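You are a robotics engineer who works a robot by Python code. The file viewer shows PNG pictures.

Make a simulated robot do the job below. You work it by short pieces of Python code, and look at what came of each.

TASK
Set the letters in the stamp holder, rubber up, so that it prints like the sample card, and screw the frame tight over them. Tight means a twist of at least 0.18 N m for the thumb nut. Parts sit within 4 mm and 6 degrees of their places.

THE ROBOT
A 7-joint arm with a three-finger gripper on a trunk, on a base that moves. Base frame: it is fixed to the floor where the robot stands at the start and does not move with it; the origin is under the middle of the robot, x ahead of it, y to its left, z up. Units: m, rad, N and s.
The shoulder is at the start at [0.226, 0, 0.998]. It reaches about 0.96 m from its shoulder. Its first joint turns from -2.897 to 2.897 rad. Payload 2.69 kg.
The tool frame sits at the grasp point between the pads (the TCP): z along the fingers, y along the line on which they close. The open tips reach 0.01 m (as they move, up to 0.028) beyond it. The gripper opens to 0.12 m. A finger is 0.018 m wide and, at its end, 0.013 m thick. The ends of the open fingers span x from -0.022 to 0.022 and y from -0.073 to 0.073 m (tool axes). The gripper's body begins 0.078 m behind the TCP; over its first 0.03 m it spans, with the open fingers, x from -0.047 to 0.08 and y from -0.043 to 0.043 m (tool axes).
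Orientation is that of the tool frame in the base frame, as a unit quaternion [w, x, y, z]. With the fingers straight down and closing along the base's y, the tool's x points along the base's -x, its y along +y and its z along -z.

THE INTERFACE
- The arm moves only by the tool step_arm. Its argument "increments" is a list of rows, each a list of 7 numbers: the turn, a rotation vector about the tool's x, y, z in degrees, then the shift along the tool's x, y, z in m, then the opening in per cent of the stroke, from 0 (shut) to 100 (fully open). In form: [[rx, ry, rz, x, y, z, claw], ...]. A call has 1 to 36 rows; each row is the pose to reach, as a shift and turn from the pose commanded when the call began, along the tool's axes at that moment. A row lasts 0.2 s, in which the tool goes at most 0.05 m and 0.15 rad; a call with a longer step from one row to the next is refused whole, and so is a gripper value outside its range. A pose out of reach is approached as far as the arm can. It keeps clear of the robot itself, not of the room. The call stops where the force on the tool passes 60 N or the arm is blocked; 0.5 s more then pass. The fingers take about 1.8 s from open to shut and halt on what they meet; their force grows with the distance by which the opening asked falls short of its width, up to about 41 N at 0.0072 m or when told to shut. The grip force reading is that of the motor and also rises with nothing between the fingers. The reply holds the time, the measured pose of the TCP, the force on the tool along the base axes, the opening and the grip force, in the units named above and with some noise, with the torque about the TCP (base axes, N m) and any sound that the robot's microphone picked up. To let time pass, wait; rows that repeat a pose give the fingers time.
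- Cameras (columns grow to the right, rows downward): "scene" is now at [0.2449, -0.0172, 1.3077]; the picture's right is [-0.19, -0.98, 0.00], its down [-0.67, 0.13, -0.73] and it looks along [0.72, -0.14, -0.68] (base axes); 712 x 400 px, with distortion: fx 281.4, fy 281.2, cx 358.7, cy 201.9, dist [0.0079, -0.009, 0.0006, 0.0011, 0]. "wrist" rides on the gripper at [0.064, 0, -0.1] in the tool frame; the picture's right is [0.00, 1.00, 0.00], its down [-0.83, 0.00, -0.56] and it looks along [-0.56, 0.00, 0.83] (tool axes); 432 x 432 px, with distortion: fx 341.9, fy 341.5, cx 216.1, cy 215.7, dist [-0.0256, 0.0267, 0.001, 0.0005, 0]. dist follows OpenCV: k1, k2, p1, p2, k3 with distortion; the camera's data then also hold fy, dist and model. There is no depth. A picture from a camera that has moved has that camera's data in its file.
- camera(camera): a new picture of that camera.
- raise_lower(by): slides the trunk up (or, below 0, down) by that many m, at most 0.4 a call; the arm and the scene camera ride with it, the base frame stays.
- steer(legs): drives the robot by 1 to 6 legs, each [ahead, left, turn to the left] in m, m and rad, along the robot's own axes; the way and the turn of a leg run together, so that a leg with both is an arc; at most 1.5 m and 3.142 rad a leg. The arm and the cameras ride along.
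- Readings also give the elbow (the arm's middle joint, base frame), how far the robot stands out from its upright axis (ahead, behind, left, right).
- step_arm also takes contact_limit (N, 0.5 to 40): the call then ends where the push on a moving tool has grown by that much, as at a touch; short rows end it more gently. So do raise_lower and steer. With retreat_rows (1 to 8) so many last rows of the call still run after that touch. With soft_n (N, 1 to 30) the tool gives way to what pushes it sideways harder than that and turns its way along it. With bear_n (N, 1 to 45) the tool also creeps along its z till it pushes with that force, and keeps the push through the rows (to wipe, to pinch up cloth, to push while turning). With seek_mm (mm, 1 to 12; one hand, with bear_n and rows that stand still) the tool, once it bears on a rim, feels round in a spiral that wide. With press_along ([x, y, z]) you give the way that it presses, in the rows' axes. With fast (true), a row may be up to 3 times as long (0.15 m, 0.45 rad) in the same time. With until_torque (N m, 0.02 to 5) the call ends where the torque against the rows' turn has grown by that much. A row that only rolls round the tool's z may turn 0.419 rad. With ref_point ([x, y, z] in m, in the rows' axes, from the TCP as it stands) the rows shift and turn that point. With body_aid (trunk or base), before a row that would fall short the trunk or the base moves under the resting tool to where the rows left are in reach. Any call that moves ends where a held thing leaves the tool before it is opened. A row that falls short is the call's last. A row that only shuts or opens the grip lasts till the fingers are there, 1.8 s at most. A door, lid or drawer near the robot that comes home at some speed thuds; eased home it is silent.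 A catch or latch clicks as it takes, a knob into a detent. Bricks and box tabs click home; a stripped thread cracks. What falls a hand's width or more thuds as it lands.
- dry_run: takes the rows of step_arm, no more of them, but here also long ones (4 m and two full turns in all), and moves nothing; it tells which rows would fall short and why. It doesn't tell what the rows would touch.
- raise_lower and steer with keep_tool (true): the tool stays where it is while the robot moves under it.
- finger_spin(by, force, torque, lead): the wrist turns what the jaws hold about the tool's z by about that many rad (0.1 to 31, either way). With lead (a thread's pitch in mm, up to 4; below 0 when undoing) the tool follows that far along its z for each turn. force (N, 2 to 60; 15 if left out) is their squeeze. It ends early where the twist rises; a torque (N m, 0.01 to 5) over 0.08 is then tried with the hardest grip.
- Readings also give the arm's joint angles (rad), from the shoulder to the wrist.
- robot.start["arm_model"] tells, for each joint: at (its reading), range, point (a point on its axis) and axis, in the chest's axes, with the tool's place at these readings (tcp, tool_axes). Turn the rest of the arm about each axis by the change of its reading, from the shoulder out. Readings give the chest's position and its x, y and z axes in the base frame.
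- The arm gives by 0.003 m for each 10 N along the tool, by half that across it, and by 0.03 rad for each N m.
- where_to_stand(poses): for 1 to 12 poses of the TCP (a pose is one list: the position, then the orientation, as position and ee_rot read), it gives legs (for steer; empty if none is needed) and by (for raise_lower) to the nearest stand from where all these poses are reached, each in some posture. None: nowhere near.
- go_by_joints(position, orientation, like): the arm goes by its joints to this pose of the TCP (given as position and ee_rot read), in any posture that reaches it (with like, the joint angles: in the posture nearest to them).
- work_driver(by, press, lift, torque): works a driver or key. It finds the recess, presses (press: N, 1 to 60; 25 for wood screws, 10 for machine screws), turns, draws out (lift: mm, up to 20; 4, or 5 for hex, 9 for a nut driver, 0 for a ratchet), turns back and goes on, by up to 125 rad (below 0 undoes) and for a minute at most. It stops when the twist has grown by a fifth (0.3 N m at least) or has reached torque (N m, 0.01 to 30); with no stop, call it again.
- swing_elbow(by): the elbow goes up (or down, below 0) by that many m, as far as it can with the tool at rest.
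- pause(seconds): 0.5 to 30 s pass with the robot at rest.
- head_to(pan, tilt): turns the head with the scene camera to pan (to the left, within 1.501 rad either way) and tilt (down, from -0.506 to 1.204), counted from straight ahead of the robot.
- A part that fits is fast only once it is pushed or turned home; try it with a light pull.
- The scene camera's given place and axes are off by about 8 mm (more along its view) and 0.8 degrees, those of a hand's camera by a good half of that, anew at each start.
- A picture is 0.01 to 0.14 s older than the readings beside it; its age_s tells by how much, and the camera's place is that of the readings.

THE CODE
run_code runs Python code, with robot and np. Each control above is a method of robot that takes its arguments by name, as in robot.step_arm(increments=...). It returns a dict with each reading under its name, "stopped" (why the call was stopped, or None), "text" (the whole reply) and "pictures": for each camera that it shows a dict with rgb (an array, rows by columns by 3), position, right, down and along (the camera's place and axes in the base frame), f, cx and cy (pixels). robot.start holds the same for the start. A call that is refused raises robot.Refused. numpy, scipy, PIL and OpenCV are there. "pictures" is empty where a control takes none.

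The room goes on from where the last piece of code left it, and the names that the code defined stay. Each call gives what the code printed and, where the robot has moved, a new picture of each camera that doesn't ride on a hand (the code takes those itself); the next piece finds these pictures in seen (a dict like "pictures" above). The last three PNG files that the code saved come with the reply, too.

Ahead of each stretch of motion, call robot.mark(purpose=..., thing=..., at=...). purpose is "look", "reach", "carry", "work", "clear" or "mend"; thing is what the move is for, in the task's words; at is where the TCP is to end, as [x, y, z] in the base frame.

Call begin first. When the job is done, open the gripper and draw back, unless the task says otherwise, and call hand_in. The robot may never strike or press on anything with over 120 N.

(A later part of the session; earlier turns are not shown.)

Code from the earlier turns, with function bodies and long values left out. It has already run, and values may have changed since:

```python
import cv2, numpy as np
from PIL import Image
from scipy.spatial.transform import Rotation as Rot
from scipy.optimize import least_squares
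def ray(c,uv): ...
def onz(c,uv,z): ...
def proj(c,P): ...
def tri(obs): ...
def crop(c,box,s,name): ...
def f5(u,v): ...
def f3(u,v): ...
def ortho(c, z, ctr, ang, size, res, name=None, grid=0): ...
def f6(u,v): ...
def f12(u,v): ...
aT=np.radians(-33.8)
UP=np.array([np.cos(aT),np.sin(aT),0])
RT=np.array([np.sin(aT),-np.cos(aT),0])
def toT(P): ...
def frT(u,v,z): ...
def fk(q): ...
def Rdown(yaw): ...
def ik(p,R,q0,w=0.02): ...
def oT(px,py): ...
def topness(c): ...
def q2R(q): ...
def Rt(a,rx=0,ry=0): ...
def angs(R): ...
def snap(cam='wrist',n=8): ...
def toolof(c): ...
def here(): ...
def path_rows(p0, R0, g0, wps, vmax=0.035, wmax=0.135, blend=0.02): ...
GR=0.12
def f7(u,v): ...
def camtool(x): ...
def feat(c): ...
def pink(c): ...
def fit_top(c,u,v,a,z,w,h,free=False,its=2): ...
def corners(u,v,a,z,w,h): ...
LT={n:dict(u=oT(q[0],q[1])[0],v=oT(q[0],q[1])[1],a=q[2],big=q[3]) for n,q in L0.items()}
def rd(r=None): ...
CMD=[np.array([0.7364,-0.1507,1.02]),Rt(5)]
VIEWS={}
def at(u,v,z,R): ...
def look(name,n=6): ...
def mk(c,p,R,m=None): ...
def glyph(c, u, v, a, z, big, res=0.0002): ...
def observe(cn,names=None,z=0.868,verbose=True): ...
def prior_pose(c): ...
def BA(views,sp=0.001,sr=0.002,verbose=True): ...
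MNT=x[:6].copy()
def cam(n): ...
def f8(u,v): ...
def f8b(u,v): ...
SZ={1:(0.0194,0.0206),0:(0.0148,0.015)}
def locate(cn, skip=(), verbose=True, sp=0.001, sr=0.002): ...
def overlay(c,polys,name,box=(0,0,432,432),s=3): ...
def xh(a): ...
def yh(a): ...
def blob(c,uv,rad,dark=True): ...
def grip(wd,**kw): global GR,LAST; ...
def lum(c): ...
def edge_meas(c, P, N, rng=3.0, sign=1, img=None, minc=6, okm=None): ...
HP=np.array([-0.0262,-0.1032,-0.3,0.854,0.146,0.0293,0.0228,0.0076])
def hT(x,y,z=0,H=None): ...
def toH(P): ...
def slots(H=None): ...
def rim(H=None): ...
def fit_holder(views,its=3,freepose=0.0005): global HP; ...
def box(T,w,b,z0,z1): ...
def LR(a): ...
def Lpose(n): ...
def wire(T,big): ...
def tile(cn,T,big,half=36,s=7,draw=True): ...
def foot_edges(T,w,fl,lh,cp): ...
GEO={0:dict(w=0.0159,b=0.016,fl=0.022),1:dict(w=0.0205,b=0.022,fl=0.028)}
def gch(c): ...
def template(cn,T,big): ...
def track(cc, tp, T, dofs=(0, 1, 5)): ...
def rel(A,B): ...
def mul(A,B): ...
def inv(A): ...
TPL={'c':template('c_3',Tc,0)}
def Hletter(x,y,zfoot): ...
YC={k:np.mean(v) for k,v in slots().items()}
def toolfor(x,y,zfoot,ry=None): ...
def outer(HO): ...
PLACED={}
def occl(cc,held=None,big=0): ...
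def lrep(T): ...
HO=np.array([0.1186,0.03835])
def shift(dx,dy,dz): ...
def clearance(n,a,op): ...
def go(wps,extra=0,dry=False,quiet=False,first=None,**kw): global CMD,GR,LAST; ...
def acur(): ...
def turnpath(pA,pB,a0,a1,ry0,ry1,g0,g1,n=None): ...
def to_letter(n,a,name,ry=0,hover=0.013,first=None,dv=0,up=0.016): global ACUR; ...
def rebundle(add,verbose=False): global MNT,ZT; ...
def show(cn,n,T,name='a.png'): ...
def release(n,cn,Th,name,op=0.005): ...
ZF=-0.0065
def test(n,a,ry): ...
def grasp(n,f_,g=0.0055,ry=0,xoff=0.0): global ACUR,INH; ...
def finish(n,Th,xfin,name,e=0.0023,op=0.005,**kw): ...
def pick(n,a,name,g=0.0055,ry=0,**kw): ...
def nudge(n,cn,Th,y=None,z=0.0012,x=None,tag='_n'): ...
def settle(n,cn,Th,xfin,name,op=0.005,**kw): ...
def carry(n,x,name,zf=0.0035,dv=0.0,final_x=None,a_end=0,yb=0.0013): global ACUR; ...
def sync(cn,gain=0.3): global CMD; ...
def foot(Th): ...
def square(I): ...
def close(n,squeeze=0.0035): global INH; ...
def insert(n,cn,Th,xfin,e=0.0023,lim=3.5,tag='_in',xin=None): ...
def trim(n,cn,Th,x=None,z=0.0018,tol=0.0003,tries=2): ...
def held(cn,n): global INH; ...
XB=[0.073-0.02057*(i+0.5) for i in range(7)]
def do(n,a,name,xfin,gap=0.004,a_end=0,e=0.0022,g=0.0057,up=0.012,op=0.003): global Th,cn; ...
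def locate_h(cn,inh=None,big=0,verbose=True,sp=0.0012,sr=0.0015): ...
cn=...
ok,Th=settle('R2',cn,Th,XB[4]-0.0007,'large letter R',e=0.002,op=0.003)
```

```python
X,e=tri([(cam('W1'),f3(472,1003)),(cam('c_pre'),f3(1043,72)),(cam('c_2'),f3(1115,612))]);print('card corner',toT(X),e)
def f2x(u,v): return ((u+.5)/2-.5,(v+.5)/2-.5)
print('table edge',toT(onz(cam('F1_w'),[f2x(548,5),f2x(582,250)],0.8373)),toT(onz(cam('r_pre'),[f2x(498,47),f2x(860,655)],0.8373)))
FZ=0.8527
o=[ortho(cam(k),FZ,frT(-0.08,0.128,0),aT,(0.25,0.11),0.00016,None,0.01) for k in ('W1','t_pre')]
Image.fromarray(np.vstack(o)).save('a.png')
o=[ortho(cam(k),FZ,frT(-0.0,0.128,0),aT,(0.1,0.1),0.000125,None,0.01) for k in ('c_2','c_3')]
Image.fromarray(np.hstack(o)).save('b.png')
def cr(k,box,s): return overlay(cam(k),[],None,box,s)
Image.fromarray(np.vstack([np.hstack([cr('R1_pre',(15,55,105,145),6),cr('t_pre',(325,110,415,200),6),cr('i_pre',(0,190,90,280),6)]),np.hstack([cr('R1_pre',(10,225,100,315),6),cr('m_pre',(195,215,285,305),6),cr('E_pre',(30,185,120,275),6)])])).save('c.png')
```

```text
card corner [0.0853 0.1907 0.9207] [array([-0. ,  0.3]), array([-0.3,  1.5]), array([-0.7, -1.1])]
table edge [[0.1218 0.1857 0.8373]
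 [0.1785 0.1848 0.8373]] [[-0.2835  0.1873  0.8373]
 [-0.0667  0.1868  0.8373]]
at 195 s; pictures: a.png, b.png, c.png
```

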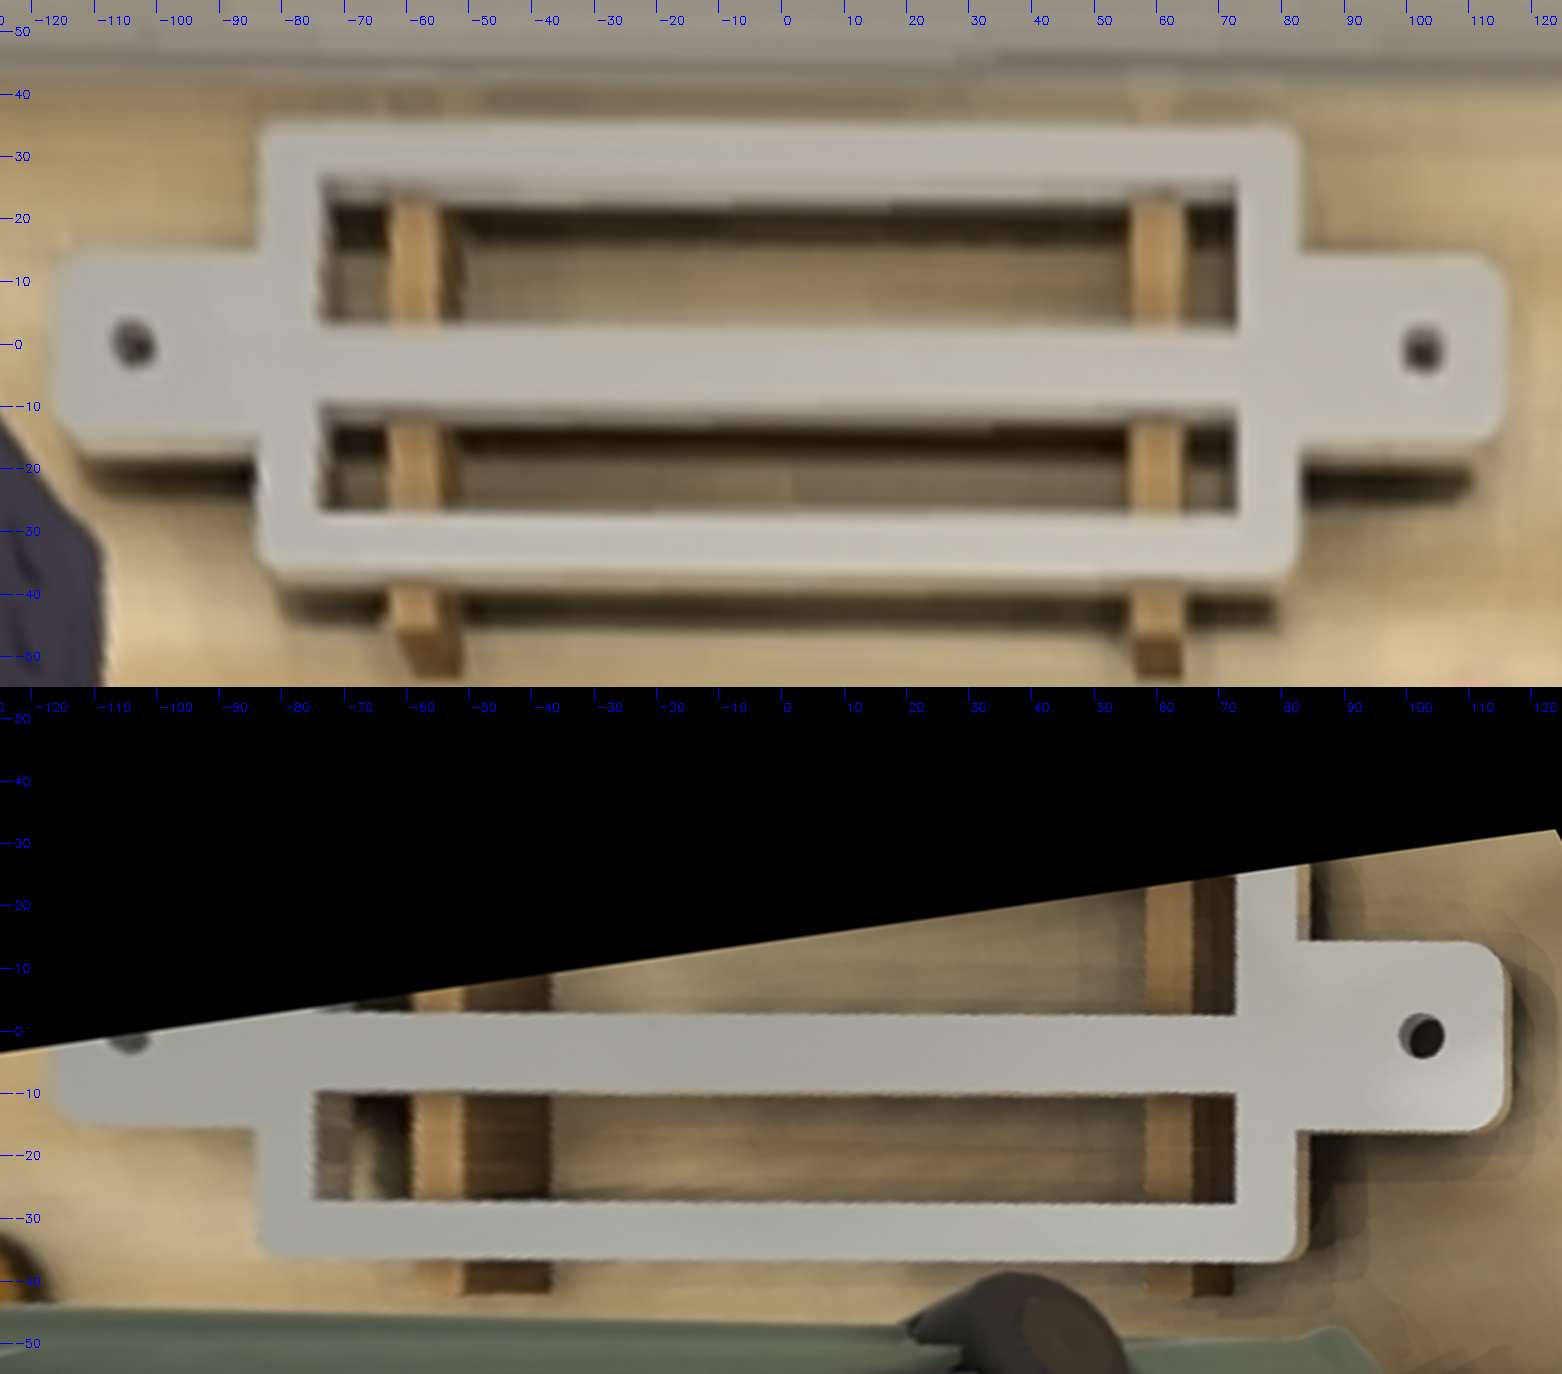

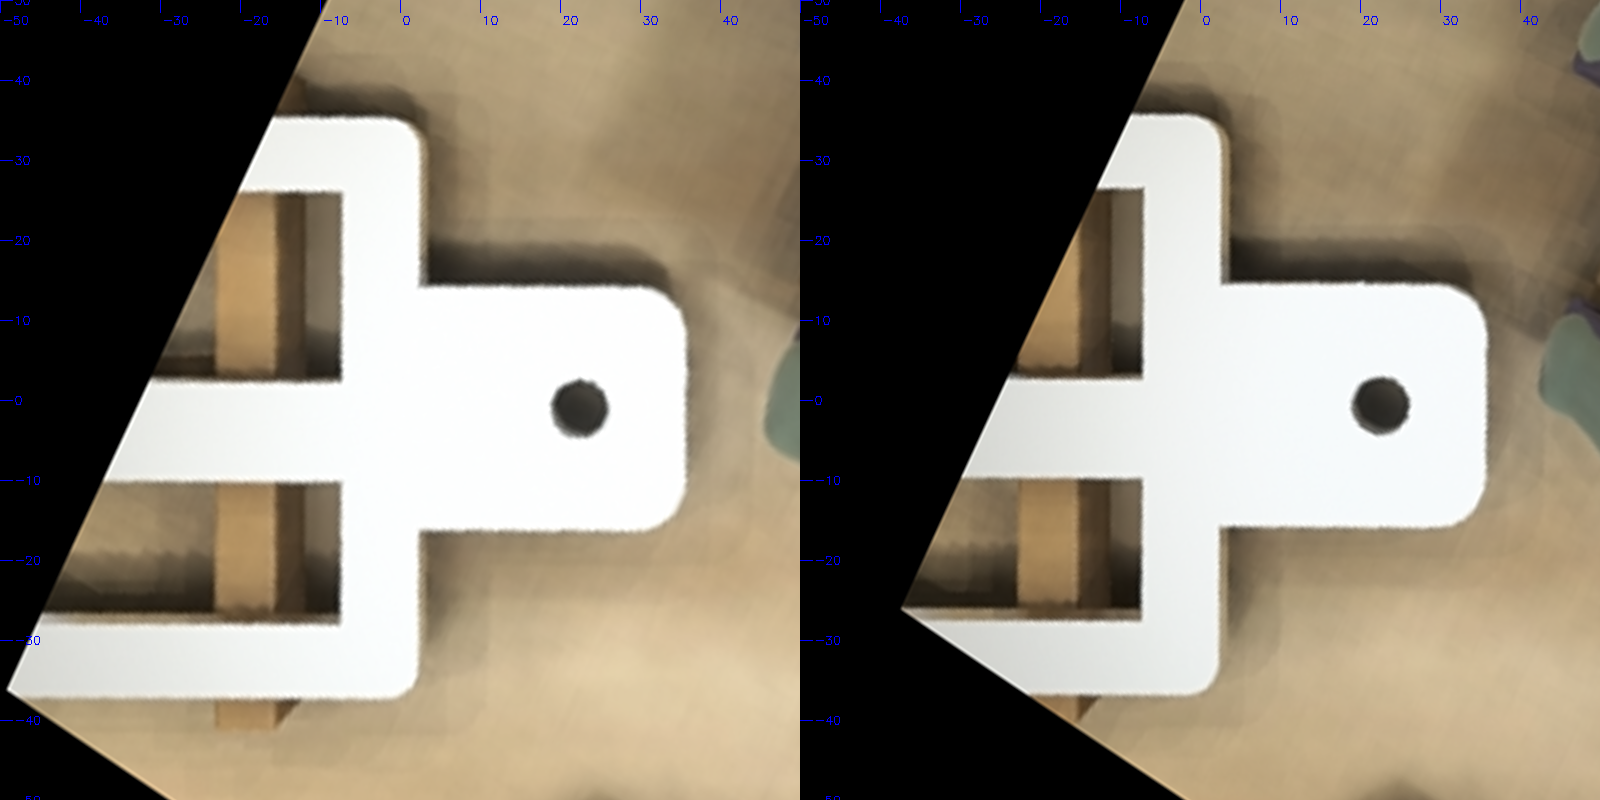

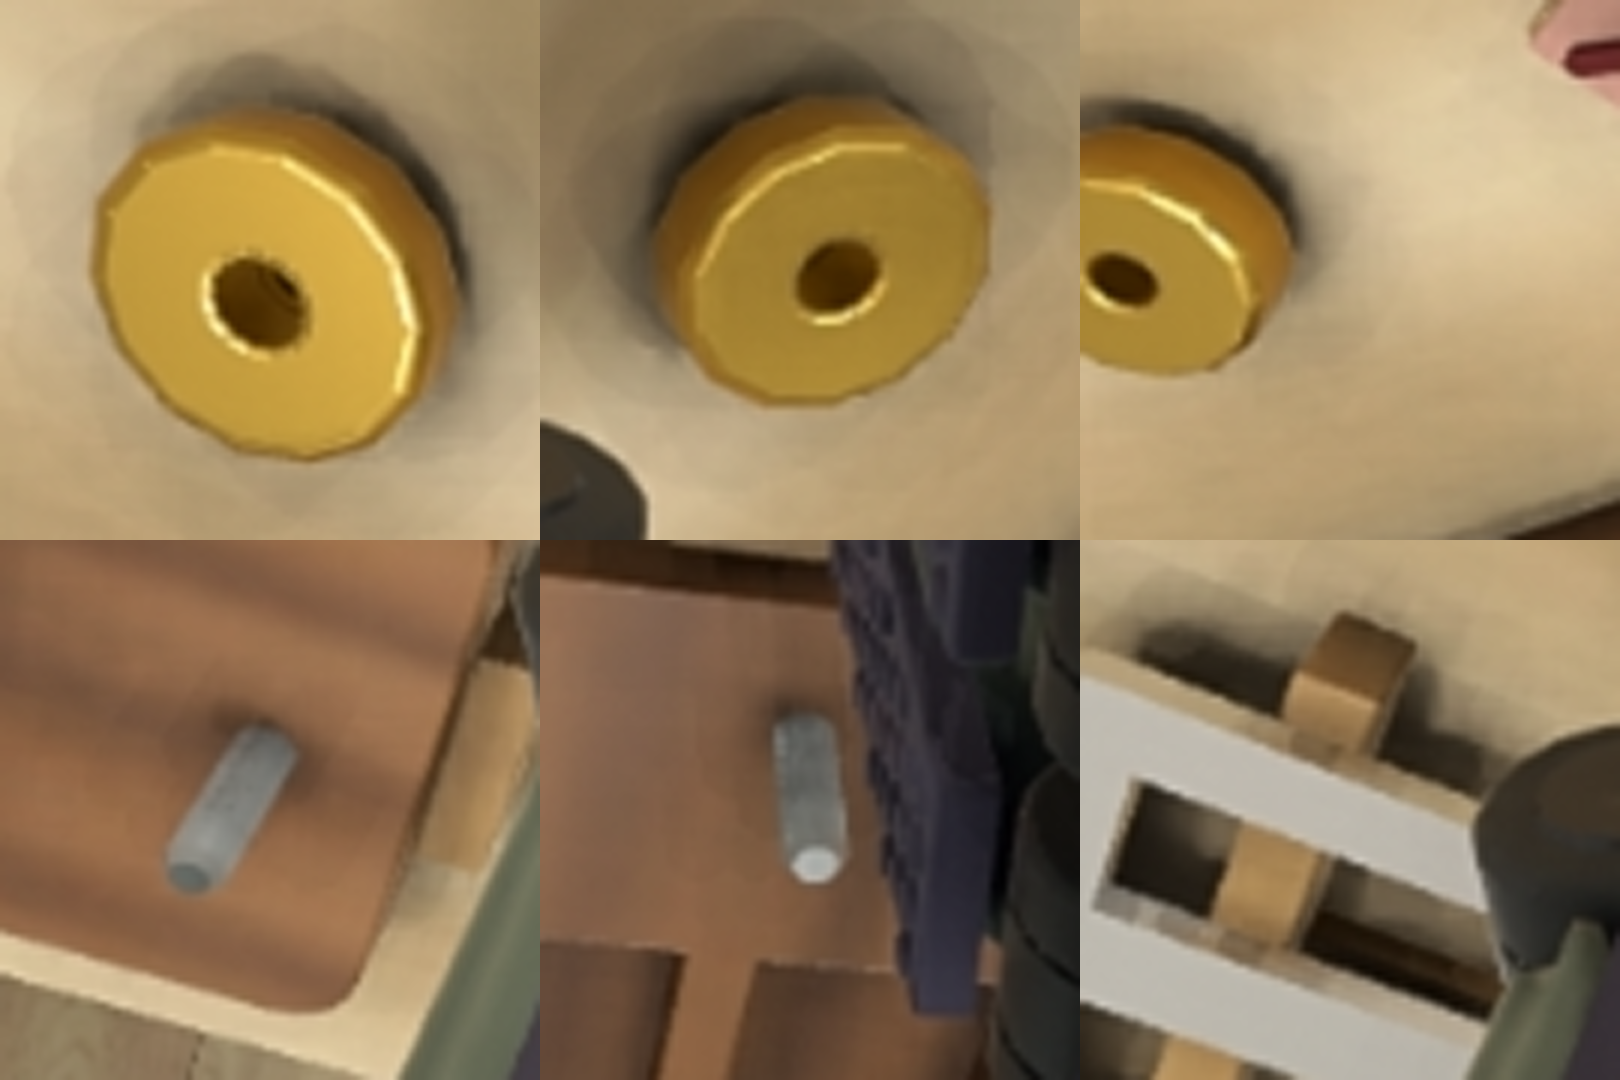

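```python
def visible(c,cc,T,big,okm):
    q=proj(cc,np.array([T[0]+T[1]@[i*SZ[big][0]*0.45,j*SZ[big][1]*0.45,0] for i in(-1,0,1) for j in(-1,0,1)]))
    if q.min()<3 or q.max()>428: return False
    return okm[q[:,1].astype(int),q[:,0].astype(int)].all()
def survey(cn,names=None,extra_mask=None):
    c=VIEWS[cn]; pink(c); gch(c); cc=cam(cn); out={}
    for n in names or PLACED:
        T=PLACED[n]; T=(T[0],LR(HP[2])); okm=c['ok'] if extra_mask is None else c['ok']&extra_mask
        if not visible(c,cc,T,LT[n]['big'],okm): continue
        T2,y,e=track(cc,TPL[n],T); out[n]=(T2,y,e)
    return out
for i,n in enumerate(['F1','M','E','R1','R2']): PLACED[n]=Hletter(XB[i],YC[1],ZF)
sv=survey('Y_rel')
for n,(T2,y,e) in sv.items(): print(n,(toH(T2[0])*1000).round(2),(y[:3]*[1e3,1e3,57.3]).round(2),round(e,3)); PLACED[n]=T2
LMK=list(sv)
def locate_h(cn,inh=None,big=0,verbose=True,sp=0.0012,sr=0.0015,maskfn=None):
    c=VIEWS[cn]; pink(c); lum(c); gch(c); p0,R0=prior_pose(c); B=np.array([RT,UP,[0,0,1]])
    def un(x): return p0+x[:3]@B,Rot.from_rotvec(x[3:]@B).as_matrix()@R0
    x=np.zeros(6)
    for it,rng in enumerate((5,2.5,1.5)):
        pose=un(x); cc=mk(c,*pose); okm=c['ok']&occl(cc,mul(pose,inh) if inh else None,big)
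        em=np.ones((432,432),bool) if maskfn is None else maskfn(cc,pose); okm=okm&em
        if inh:
            m=np.ones((432,432),np.uint8); g=GEO[big]; q=proj(cc,np.vstack(box(mul(pose,inh),g['w'],g['b'],-0.006,0.001)[:2])); cv2.fillConvexPoly(m,cv2.convexHull(q.astype(np.int32)),0); em=em&(m>0)
        P1,N1,_=rim(); P2,N2,_=outer(HO); P=np.vstack([P1,P2]);N=np.vstack([N1,N2])
        fr=((P-cc['position'])@cc['along']>0.05); fr&=np.r_[np.ones(len(P1),bool),((cc['position']-P2)*N2).sum(1)<-0.008]
        P,N=P[fr],N[fr]; q,n,g,ok=edge_meas(cc,P,N,rng,okm=okm,minc=5)
        P,q,n=P[ok],q[ok],n[ok]; fs=1.5 if it==0 else 0.8
        c['pose']=pose; sv=survey(cn,LMK,em) if LMK else {}
        sv={k:v for k,v in sv.items() if v[2]<0.06 and abs(v[1][2])<0.08}
        LP=np.array([PLACED[k][0] for k in sv]).reshape(-1,3); LQ=np.array([proj(cc,v[0][0]) for v in sv.values()]).reshape(-1,2)
        def raw(x): return ((proj(mk(c,*un(x)),P).reshape(-1,2)-q)*n).sum(1)
        def raw2(x): return (proj(mk(c,*un(x)),LP).reshape(-1,2)-LQ).ravel() if len(LP) else np.zeros(0)
        def f(x):
            e=raw(x)/0.8; e2=raw2(x)/0.35; return np.r_[x[:3]/sp,x[3:]/sr,np.sign(e)*fs*np.sqrt(np.log1p((e/fs)**2)),np.sign(e2)*3*np.sqrt(np.log1p((e2/3)**2))]
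        s=least_squares(f,x,x_scale=1e-3); x=s.x
    c['pose']=un(x); c['dbg']=(q,raw(x)); cov=np.linalg.inv(s.jac.T@s.jac)
    if verbose: print(' loch',cn,'n',len(P),list(sv),raw2(x).round(1),'d',(x*1000).round(1),'sd',(np.sqrt(np.diag(cov))*1000).round(2)[:3],'mad',np.median(np.abs(raw(x))).round(2),'true-cmd',((toT(c['pose'][0])-toT(c['cmd'][0]))*1000).round(1))
    return c['pose']
LT['F2']['a']=10.2
if pick('F2',-169.8,'snowflake',up=0.014,g=0.0054):
    Th=carry('F2',-0.0655,'snowflake',final_x=-0.0617,zf=0.004,a_end=-180,yb=0.001); show('F2_over','F2',Th,'b.png')
```

```text
i [ 16.95 -18.52  21.  ] [-0.05 -0.51  0.02] 0.034
s1 [  0.91 -18.58  21.  ] [-0.09 -0.56  1.52] 0.026
t [-15.17 -18.7   21.  ] [-0.17 -0.69  0.21] 0.043
R1 [-0.08 15.35 21.  ] [-1.08  0.35 -0.19] 0.058
R2 [-19.14  15.32  21.  ] [ 0.43  0.31 -0.26] 0.037
Y [-40.25  14.78  21.  ] [ 0.    0.   -0.56] 0.036
t 198.0 rows 13  tip [193.9  43.7 876.4] ang [-169.7    0.1   -0.1] F [0.4, 0.2, 0.0] w 0.0305 0.1 q [ 1.16  1.78 -1.42  1.59 -1.35  1.71  1.84] 
 loc F2_pre ['F2'] d [ 0.4  2.4 -0.4 -0.2 -0.2 -0. ] res [-0.2 -0.1] true-cmd [ 0.8  1.4 -1.6]
 letter F2 d -0.1 -0.1 a 10.4 wh 20.08 21.15 rms 0.05 vis 0.99
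t 199.2 rows 4  tip [194.   41.4 858.9] ang [-169.8    0.    -0.1] F [0.0, -1.2, 0.6] w 0.0305 0.1 q [ 1.17  1.76 -1.44  1.62 -1.37  1.69  1.86] 
 loc F2_at ['F2'] d [ 0.3  1.7 -0.3 -0.1 -0.1  0. ] res [-0.1 -0.1] true-cmd [-0.2 -0.7 -0.1]
 at: in tool [ 0.37 -0.55 22.49] depth 5.51 yaw 0.31 wh 20.33 21.32
grip t 200.2 None w 0.0222 f 16.4 F [0.1, 0.2, 0.7] [0.6963, -0.2843, 0.887]
 shut slip [-0.28 -0.44 -0.34] e 0.02 in tool [ 0.09 -0.11 22.49] yaw 0.04
t 203.7 rows 16  tip [-91.5 -87.3 881.1] ang [179.6  -0.    0.1] F [-0.2, -0.4, 0.0] w 0.0222 15.8 q [ 0.87  1.96 -1.36  2.13 -1.13  1.53  2.86] 
 loch F2_over n 36 ['t', 'R2', 'Y'] [-0.1  0.6  0.1 -0.4  0.1 -0.3] d [-0.5 -0.3  0.5 -0.1  0.5 -0.6] sd [0.1  0.1  0.21] mad 0.11 true-cmd [-1.2 -1.5  0.9]
 held top [-66.71  14.5   32.42] foot [-66.65  14.48   4.92] rot [-0.03 -0.12 -0.13] slip [-0.06 -0.01  0.06] e 0.017
at 204 s; pictures: scene, a.png, b.png
```

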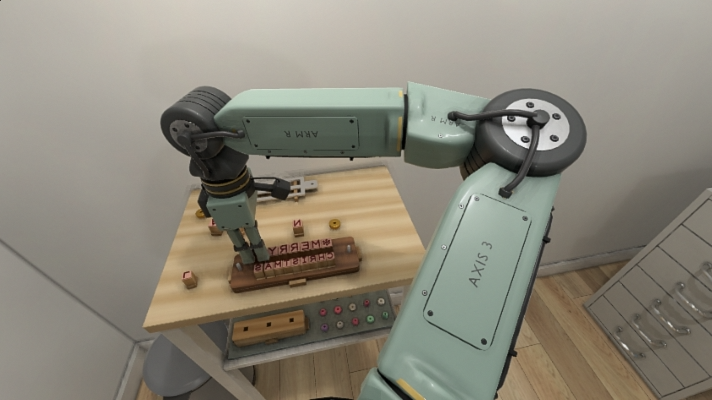

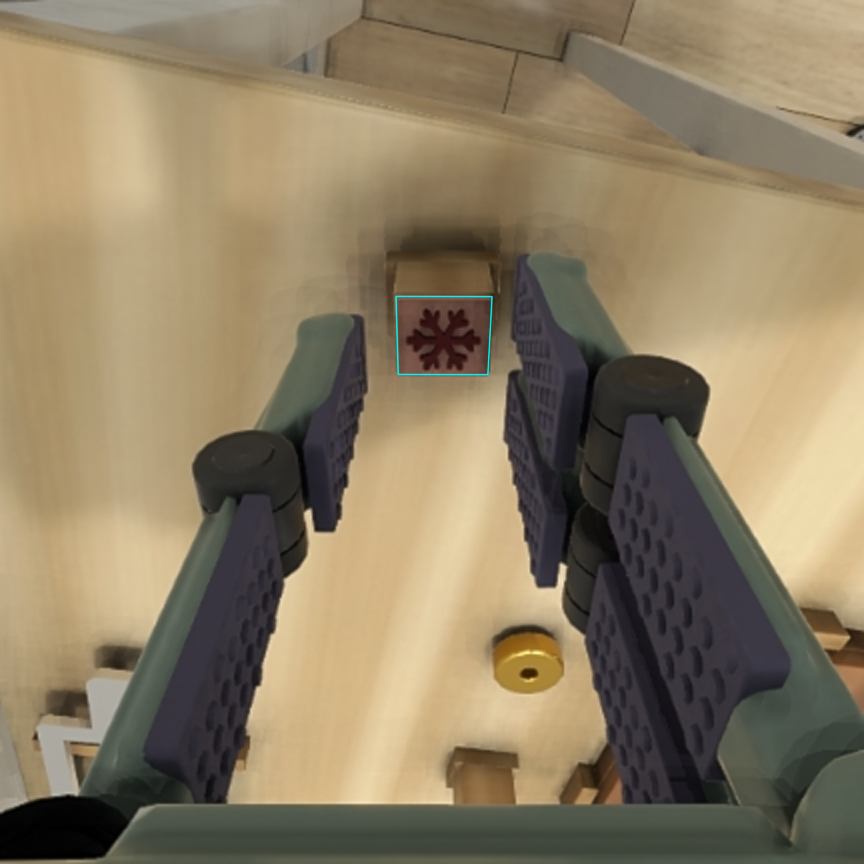

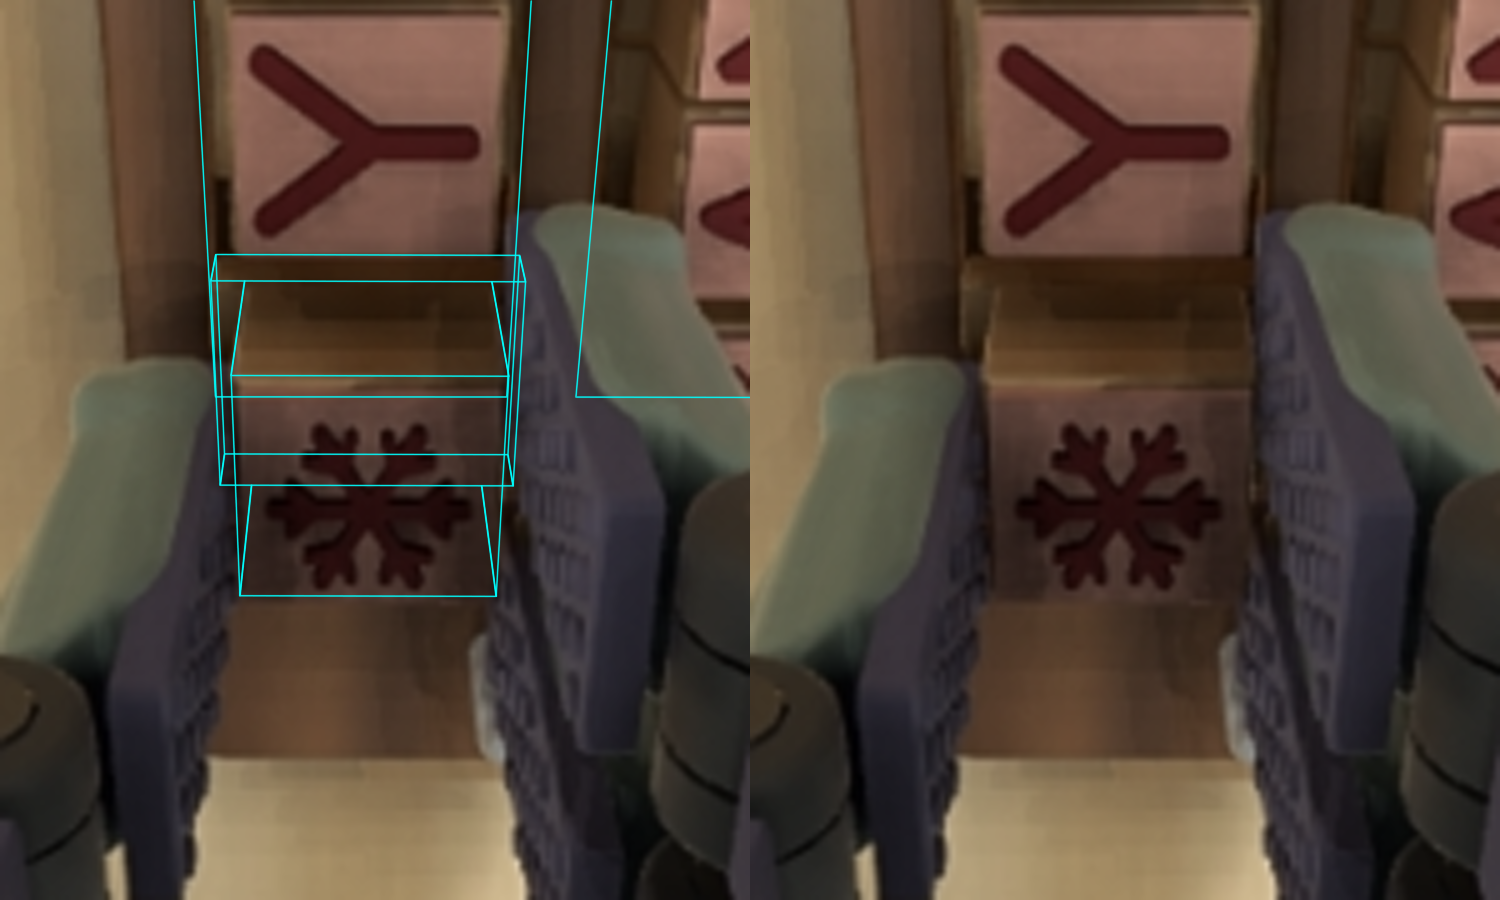

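```python
YA=-0.0002
cn,Th=trim('F2','F2_over',Th,x=-0.0616,z=0.0022)
ok,Th=settle('F2',cn,Th,None,'snowflake',e=0.0021,xin=-0.0615,op=0.003)
```

```text
t 204.4 rows 3  tip [-88.5 -88.5 878.8] ang [179.6   0.    0. ] F [0.2, 0.0, 0.1] w 0.0222 15.8 q [ 0.88  1.96 -1.36  2.14 -1.14  1.53  2.85] 
 loch F2_t0 n 36 ['t', 'R2', 'Y'] [-0.1  0.3  0.2 -0.2 -0.1 -0.3] d [ 0.8  0.2  0.  -0.   0.6 -0.8] sd [0.1  0.1  0.21] mad 0.12 true-cmd [ 0.1 -0.2 -0. ]
 held top [-61.54  14.64  29.68] foot [-61.5   14.65   2.18] rot [ 0.01 -0.08 -0.11] slip [0.01 0.   0.05] e 0.017
t 205.4 rows 4  tip [-89.3 -88.2 875. ] ang [179.7   0.1   0. ] F [0.2, -1.2, 0.0] w 0.0222 16.0 q [ 0.88  1.95 -1.37  2.14 -1.14  1.53  2.85] 
 loch F2_in n 35 ['t', 'R2', 'Y'] [-0.1  0.3  0.  -0.3  0.7 -0.3] d [ 0.9 -0.3  0.4  0.5  0.7 -0.4] sd [0.1  0.1  0.21] mad 0.18 true-cmd [-0.1  0.   0.7]
 held top [-61.63  14.85  26.13] foot [-61.59  14.89  -1.37] rot [ 0.08 -0.09 -0.07] slip [-0.01  0.    0.02] e 0.017
grip t 206.0 None w 0.0245 f 0.0 F [-0.1, 0.3, -0.4] [0.7462, 0.0233, 0.9029]
 settled top [-61.02  14.97  21.  ] foot [-61.02  14.97  -6.5 ] rot [0.   0.   0.55] d [0.61 0.11 0.55] e 0.02
at 206 s; pictures: scene, b.png
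```

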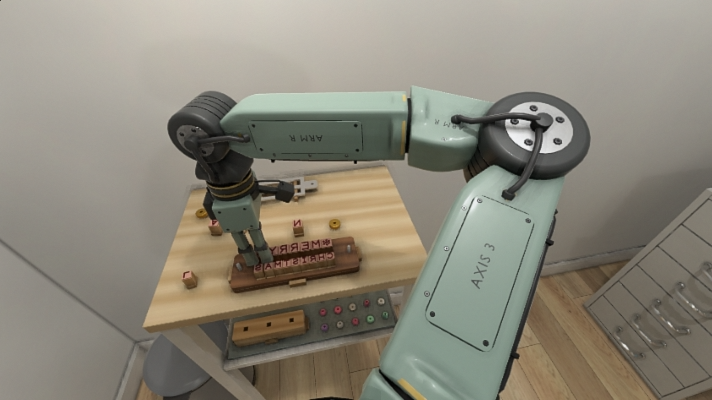

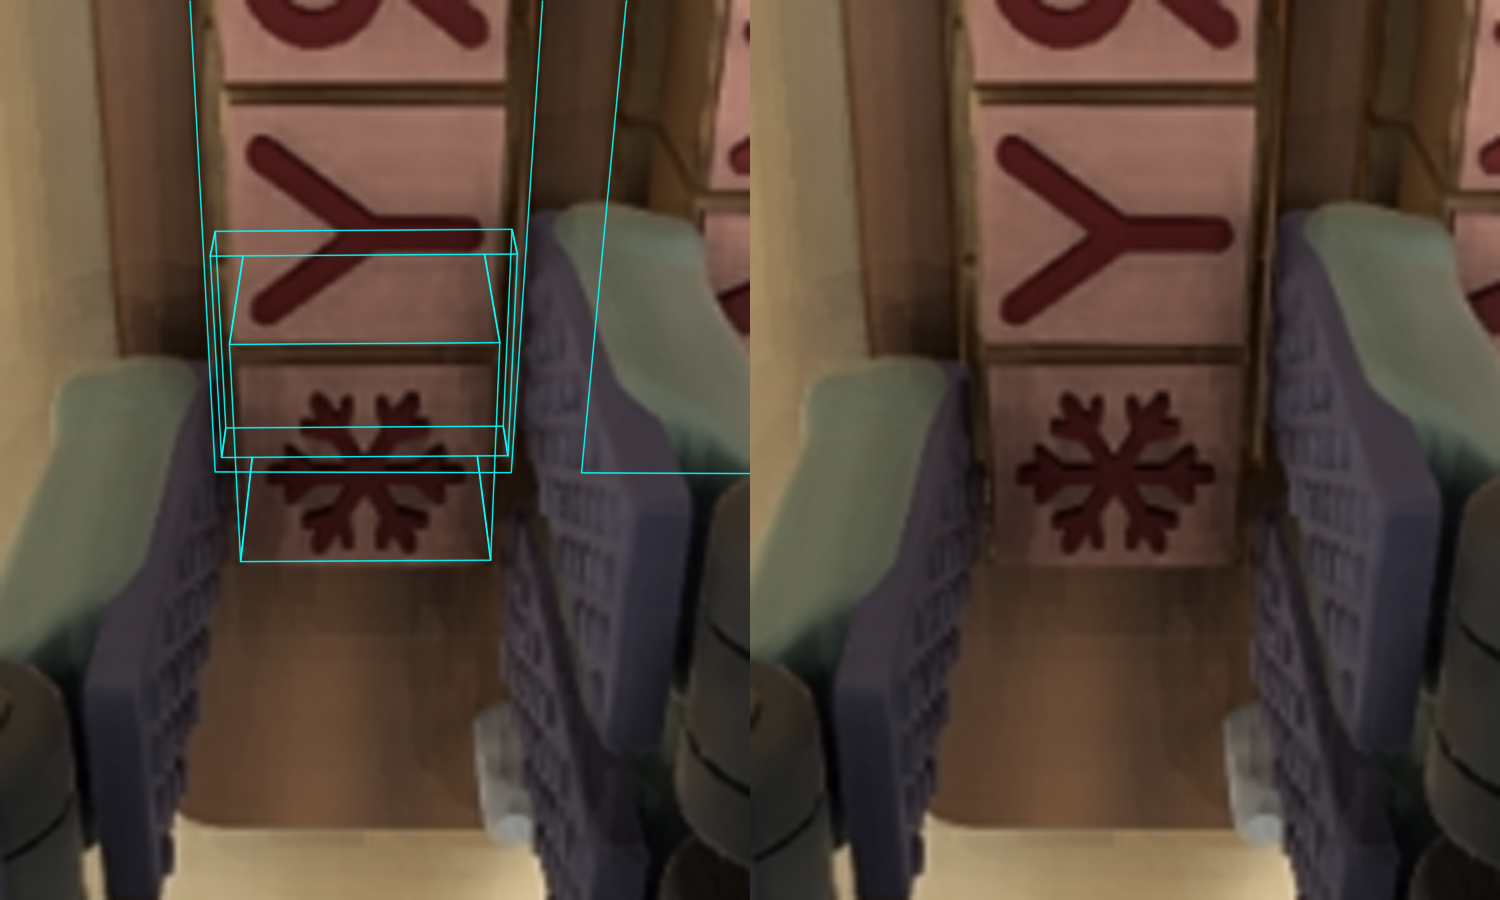

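```python
robot.mark(purpose='reach',thing='frame',at=list(frT(-0.0806,0.126,0.870)))
p0,R0=CMD; R=Rt(-180.3,1.0,0)
r=go([(p0+[0,0,0.014],R0,GR,0.014),(at(-0.07,-0.075,0.925,R),R,0.078,0.012)],extra=1); ACUR=-180.3
c=look('rows',8); LMK_=LMK; LMK=[]; locate_h('rows'); crop(c,(0,0,432,432),3,'a.png')
S5=snap('scene',8); ortho(S5,0.876,hT(0,0),aT,(0.25,0.12),0.0002,'b.png');
```

```text
t 207.6 rows 7  tip [-69.6 -73.9 923.5] ang [179.6   0.9   0.1] F [-0.1, -0.4, 0.3] w 0.0784 0.1 q [ 0.92  1.98 -1.27  2.06 -1.09  1.61  2.77] 
 loch rows n 55 [] [] d [-0.6 -0.2  0.6 -0.1  0.2 -0.5] sd [0.4  0.18 0.42] mad 0.09 true-cmd [-0.   0.8  0. ]
at 208 s; pictures: scene, a.png, b.png
```

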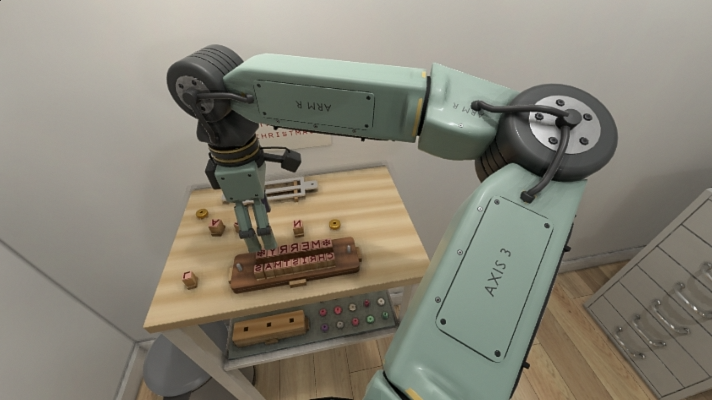

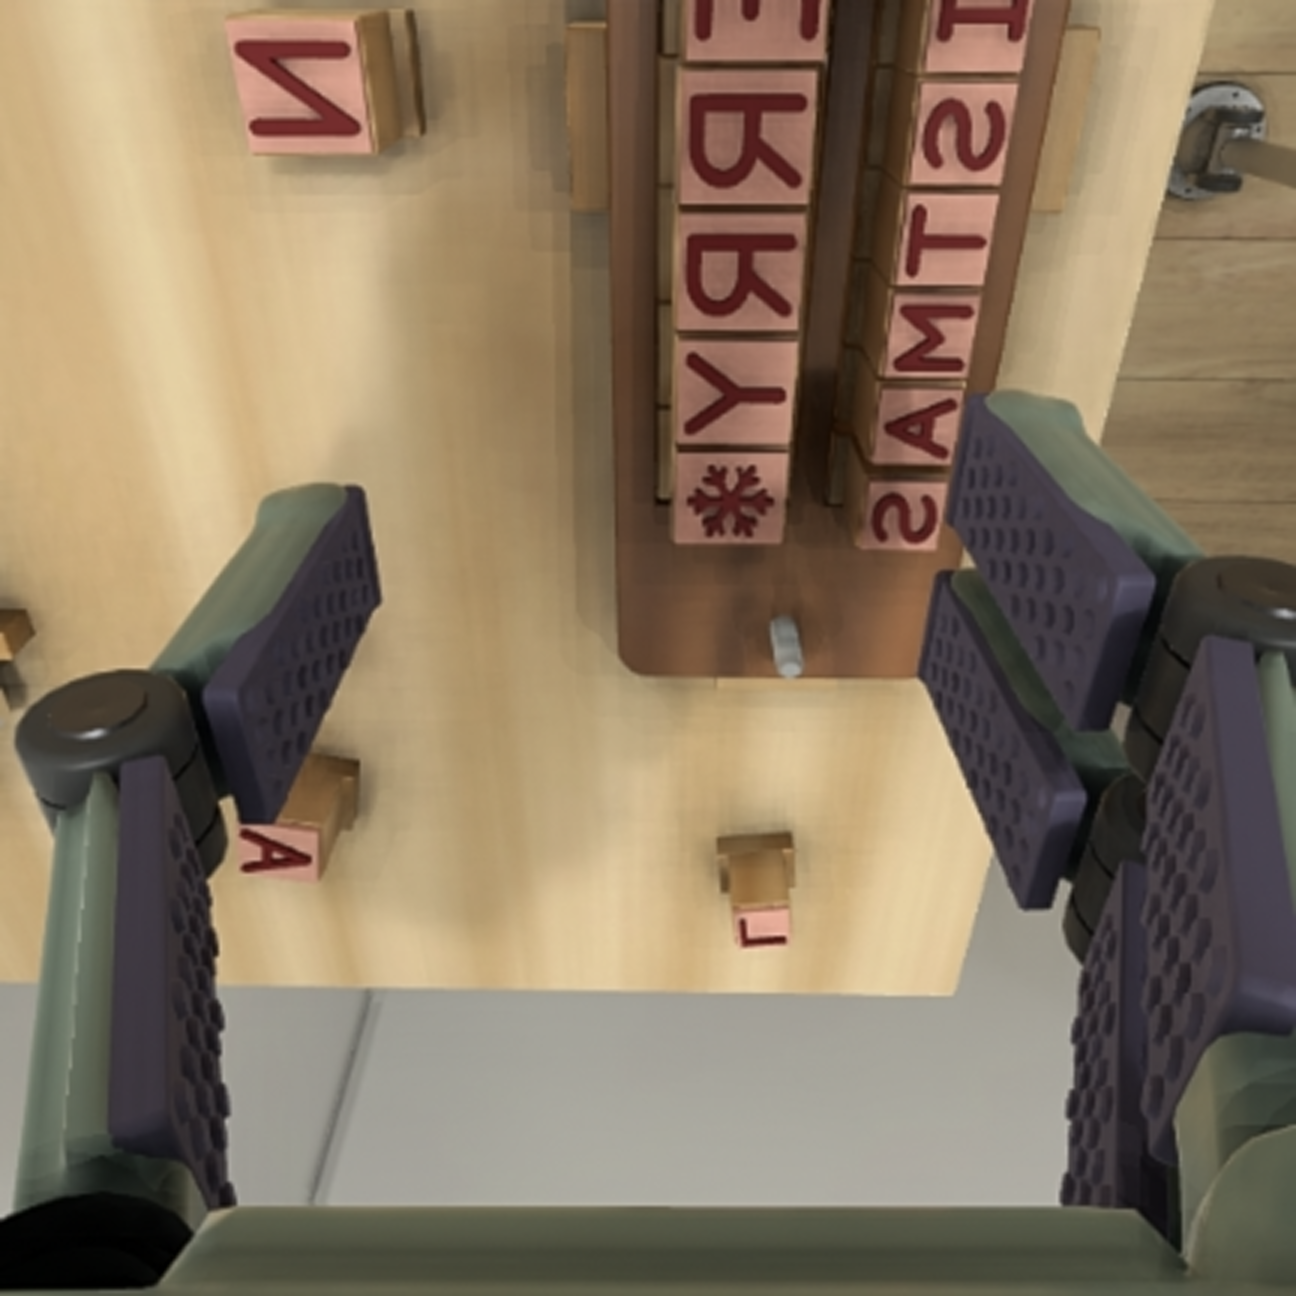

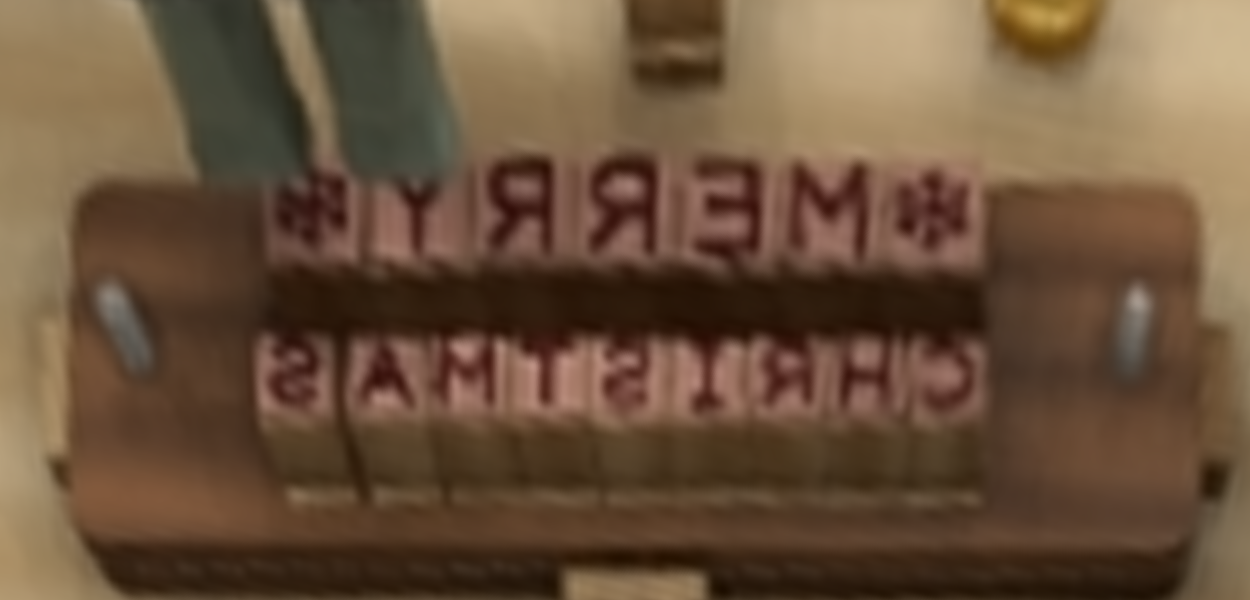

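```python
ct=camtool(MNT)
def tpt(uv,axis,val):
    d=ray(ct,uv)[0]; return (ct['position']+d*(val-ct['position'][axis])/d[axis])*1000
print('tips',tpt(f3(361,486),0,0.009),tpt(f3(361,486),1,-0.0392),tpt(f3(381,603),1,-0.0392),tpt(f3(966,396),1,0.0392),tpt(f3(918,678),1,0.0392))
print('at 30',tpt(f7(364,332),0,0.009),'open',tpt(f3(167,536),0,0.009))
print('knuckle',tpt(f3(100,708),0,0.0105),tpt(f3(16,742),0,0.009),tpt(f3(192,712),0,0.009))
sv=survey('rows')
for n,(T2,y,e) in sv.items(): print(n,(toH(T2[0])*1000).round(2),(y[:3]*[1e3,1e3,57.3]).round(2),round(e,3)); PLACED[n]=T2; TPL[n]=template('rows',(T2[0],LR(HP[2])),LT[n]['big'])
LMK=list(sv)
def f6b(u,v,x0,y0): return ((u+.5)/6-.5+x0,(v+.5)/6-.5+y0)
X,e=tri([(cam('W1'),f3(1064,290)),(cam('m_pre'),f6b(816-540,862-540,195,215)),(cam('rows'),f3(791,668)),(cam('Y_pre'),f2x(445,645))]); print('left stud top',toH(X)*1000,e)
X,e=tri([(cam('W1'),f3(422,295)),(cam('R1_pre'),f6b(188,877-540,10,225)),(cam('W2'),f3(218,334))]); print('right stud top',toH(X)*1000,e)
X,e=tri([(cam('W1'),f3(506,511)),(cam('R1_pre'),f6b(258,303,15,55)),(cam('W2'),f3(593,271)),(cam('t_pre'),f6b(838-540,277,325,110)),(cam('i_pre'),f6b(1122-1080,280,0,190)),(cam('F2_pre'),f2x(528,673))]); print('nut1 hole',toT(X)*1000,e)
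# frame model
FP=np.array([-0.0806,0.1275,-0.3,0.8527,0.0363,0.0832,0.0735,0.0036,0.0272,-0.0090,-0.0268,0.0152,0.1162])
def fedges(F):
    hw,hl,wl,b0,b1,s1,s0,tw,tl=F[4:]; P=[];N=[]
    for s_ in np.linspace(-1,1,36):
        P+=[(s_*(hl-.006),hw),(s_*(hl-.006),-hw)];N+=[(0,-1),(0,1)]
        for y,sg_ in((b0,-1),(b1,1),(s0,-1),(s1,1)): P.append((s_*(wl-.002),y));N.append((0,sg_))
    for sx in(-1,1):
        for t in np.linspace(0.12,0.88,7):
            P+=[(sx*wl,b0+t*(b1-b0)),(sx*wl,s0+t*(s1-s0))];N+=[(sx,0),(sx,0)]
            P+=[(sx*hl,0.017+t*0.015),(sx*hl,-0.017-t*0.015),(sx*tl,(t-.5)*0.022)];N+=[(-sx,0)]*3
            P+=[(sx*(0.085+t*0.026),tw),(sx*(0.085+t*0.026),-tw)];N+=[(0,-1),(0,1)]
    return np.c_[P,np.zeros(len(P))],np.c_[N,np.zeros(len(N))]
def Fpose(F): return frT(F[0],F[1],F[3]),LR(F[2])
def fimg(c):
    if 'fb' not in c: c['fb']=np.array(c['rgb'],np.float32)[...,2]
    return c['fb']
def fingers(c):
    im=np.array(c['rgb'],np.float32); s=im.sum(2)+1
    bad=(im[...,1]-im[...,0]>0.012*s)&(im[...,1]-im[...,2]>0.015*s)|((im[...,2]-im[...,1]>0.02*s)&(s<400))
    return cv2.dilate(bad.astype(np.uint8),np.ones((5,5),np.uint8))==0
def fmeas(c,cc,T,F,rng):
    Pl,Nl=fedges(F); P=Pl@T[1].T+T[0];N=Nl@T[1].T
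    fr=((P-cc['position'])@cc['along']>0.05)&(((cc['position']-P)*N).sum(1)>-0.012)
    idx=np.where(fr)[0]; fm=fingers(c); fm[398:]=False
    q,n,g,ok=edge_meas(cc,P[idx],N[idx],rng,img=fimg(c),okm=fm,minc=12); return idx[ok],q[ok],n[ok]
vs=['c_2','t_pre','E_pre','W1','a_pre','r_pre','s2_pre']; dp=np.zeros((len(vs),3))
for it,rng in enumerate((4,2,1.5)):
    M=[fmeas(VIEWS[v],mk(VIEWS[v],VIEWS[v]['pose'][0]+dp[i],VIEWS[v]['pose'][1]),Fpose(FP),FP,rng) for i,v in enumerate(vs)]
    def f(x):
        F=x[:13];T=Fpose(F);P=fedges(F)[0]@T[1].T+T[0];out=[]
        for i,v in enumerate(vs):
            idx,q,n=M[i]; d=x[13+3*i:16+3*i]; e=((proj(mk(VIEWS[v],VIEWS[v]['pose'][0]+d,VIEWS[v]['pose'][1]),P[idx]).reshape(-1,2)-q)*n).sum(1)/0.6
            out+=[np.sign(e)*np.sqrt(np.log1p(e*e)),d/0.0003]
        return np.concatenate(out)
    s=least_squares(f,np.r_[FP,dp.ravel()],x_scale=np.r_[1e-3,1e-3,.3,[1e-3]*(10+dp.size)]); FP=s.x[:13];dp=s.x[13:].reshape(-1,3)
print(FP*np.r_[1e3,1e3,1,[1e3]*10],[len(m[0]) for m in M],(dp*1000).round(1),np.std(s.fun))
```

```text
tips [  9.     -39.5401  24.3225] [  9.5205 -39.2     23.1999] [ -8.8325 -39.2     23.5519] [21.6068 39.2    24.613 ] [-21.5483  39.2     23.253 ]
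at 30 [  9.     -15.2368  28.9017] open [  9.     -59.9484   9.9598]
knuckle [ 10.5    -51.4048 -26.6838] [  9.     -58.0477 -29.7697] [  9.     -43.827  -25.3025]
s1 [  0.31 -18.59  21.  ] [-0.59 -0.02  0.96] 0.024
t [-15.6  -18.69  21.  ] [-0.43  0.   -0.09] 0.047
m [-31.4  -18.33  21.  ] [-0.4  -0.32 -1.89] 0.047
a [-47.87 -18.51  21.  ] [-0.87 -0.5  -1.6 ] 0.047
s2 [-66.26 -18.42  21.  ] [-0.9   0.03 -0.44] 0.036
R1 [-0.51 15.24 21.  ] [-0.44 -0.11 -0.25] 0.062
R2 [-19.71  15.25  21.  ] [-0.57 -0.07 -0.18] 0.044
Y [-40.69  15.07  21.  ] [-0.44  0.29 -0.93] 0.041
F2 [-61.37  15.05  21.  ] [-0.34  0.08  0.36] 0.031
left stud top [-103.609     0.2342   17.104 ] [array([0.1, 0.2]), array([-0.6, -0.2]), array([-0.7, -0.3]), array([-0.4,  0.4])]
right stud top [103.163    0.2702  17.6523] [array([-0.3, -0.2]), array([-0.3,  0.4]), array([ 0.6, -0.3])]
nut1 hole [ 60.4338 -14.262  848.6463] [array([-0.1,  0. ]), array([-0.3,  0.1]), array([0.1, 0.1]), array([-0.8, -0.2]), array([-0.2,  0.4]), array([ 0.3, -0.2])]
[-80.4188 127.3857  -0.1701 853.0556  36.1001  83.1562  73.4001   3.2843  26.9986  -9.1642 -26.7489  15.1241 116.174 ] [51, 131, 116, 175, 30, 32, 92] [[-0.  -0.1 -0.3]
 [ 0.  -0.1 -0. ]
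 [-0.1  0.   0.3]
 [ 0.1 -0.   0.1]
 [ 0.   0.3  0. ]
 [ 0.1 -0.1 -0. ]
 [-0.1 -0.1  0. ]] 0.24570479375966348
at 208 s; pictures: none, as the robot has not moved
```

```python
for n in LMK: PLACED[n]=(PLACED[n][0]+0.00045*RT,PLACED[n][1])
def reach(w): return 0.0282-0.0678+np.sqrt(0.0678**2-((w-0.030)/2)**2)
print(reach(0.0784),reach(0.0722),reach(0.12))
sync('rows')
RF=Rt(-180+FP[2],5,0); wF=0.078
def farpad(v,z): return frT(FP[0],v,z)-RF@np.array([0,-wF/2,reach(wF)])
vf=FP[1]+FP[4]+0.0022
ph=farpad(vf-0.003,FP[3]+0.016)
robot.mark(purpose='reach',thing='frame',at=list(farpad(vf,FP[3]-0.0028)))
wp=[(ph+[0,0,0.014]-0.012*UP,RF,wF,0.032),(ph,RF,wF,0.012)]
assert go(wp,dry=True)
r=go(wp,extra=1)
def locate_f(cn,verbose=True,sp=0.0012,sr=0.0015):
    c=VIEWS[cn]; p0,R0=prior_pose(c); B=np.array([RT,UP,[0,0,1]]); T=Fpose(FP); P=fedges(FP)[0]@T[1].T+T[0]
    def un(x): return p0+x[:3]@B,Rot.from_rotvec(x[3:]@B).as_matrix()@R0
    x=np.zeros(6)
    for rng in (6,2.5,1.5):
        idx,q,n=fmeas(c,mk(c,*un(x)),T,FP,rng)
        def raw(x): return ((proj(mk(c,*un(x)),P[idx])-q)*n).sum(1)
        def f(x): e=raw(x)/0.6; return np.r_[x[:3]/sp,x[3:]/sr,np.sign(e)*np.sqrt(np.log1p(e*e))]
        s=least_squares(f,x,x_scale=1e-3); x=s.x
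    c['pose']=un(x); cov=np.linalg.inv(s.jac.T@s.jac)
    print(' locf',cn,len(idx),'d',(x*1000).round(1),'sd',(np.sqrt(np.diag(cov))*1000).round(2),'mad',np.median(np.abs(raw(x))).round(2),'true-cmd',((toT(c['pose'][0])-toT(c['cmd'][0]))*1000).round(1))
def fwire(T):
    hw,hl,wl,b0,b1,s1,s0,tw,tl=FP[4:]
    L=[[(-wl,b0),(wl,b0),(wl,b1),(-wl,b1)],[(-wl,s0),(wl,s0),(wl,s1),(-wl,s1)],[(-hl,-hw),(hl,-hw),(hl,-tw),(tl,-tw),(tl,tw),(hl,tw),(hl,hw),(-hl,hw),(-hl,tw),(-tl,tw),(-tl,-tw),(-hl,-tw)]]
    return [np.c_[np.array(l),np.zeros(len(l))]@T[1].T+T[0] for l in L]
look('fr_pre'); locate_f('fr_pre'); overlay(cam('fr_pre'),fwire(Fpose(FP)),'a.png');
```

```text
0.02373403508383151 0.0248331436451769 0.011113311861877057
t 209.8 rows 10  tip [-80.3 123.8 859.3] ang [179.8   5.    0.2] F [0.5, 0.6, 0.7] w 0.0784 0.1 q [ 0.58  1.87 -1.57  1.47 -1.35  1.54  2.45] 
 locf fr_pre 166 d [-0.5  1.2 -0.4 -0.5  1.1  0.9] sd [0.26 0.06 0.13 1.38 1.28 0.51] mad 0.13 true-cmd [-0.4  1.  -2. ]
at 210 s; pictures: scene, a.png
```

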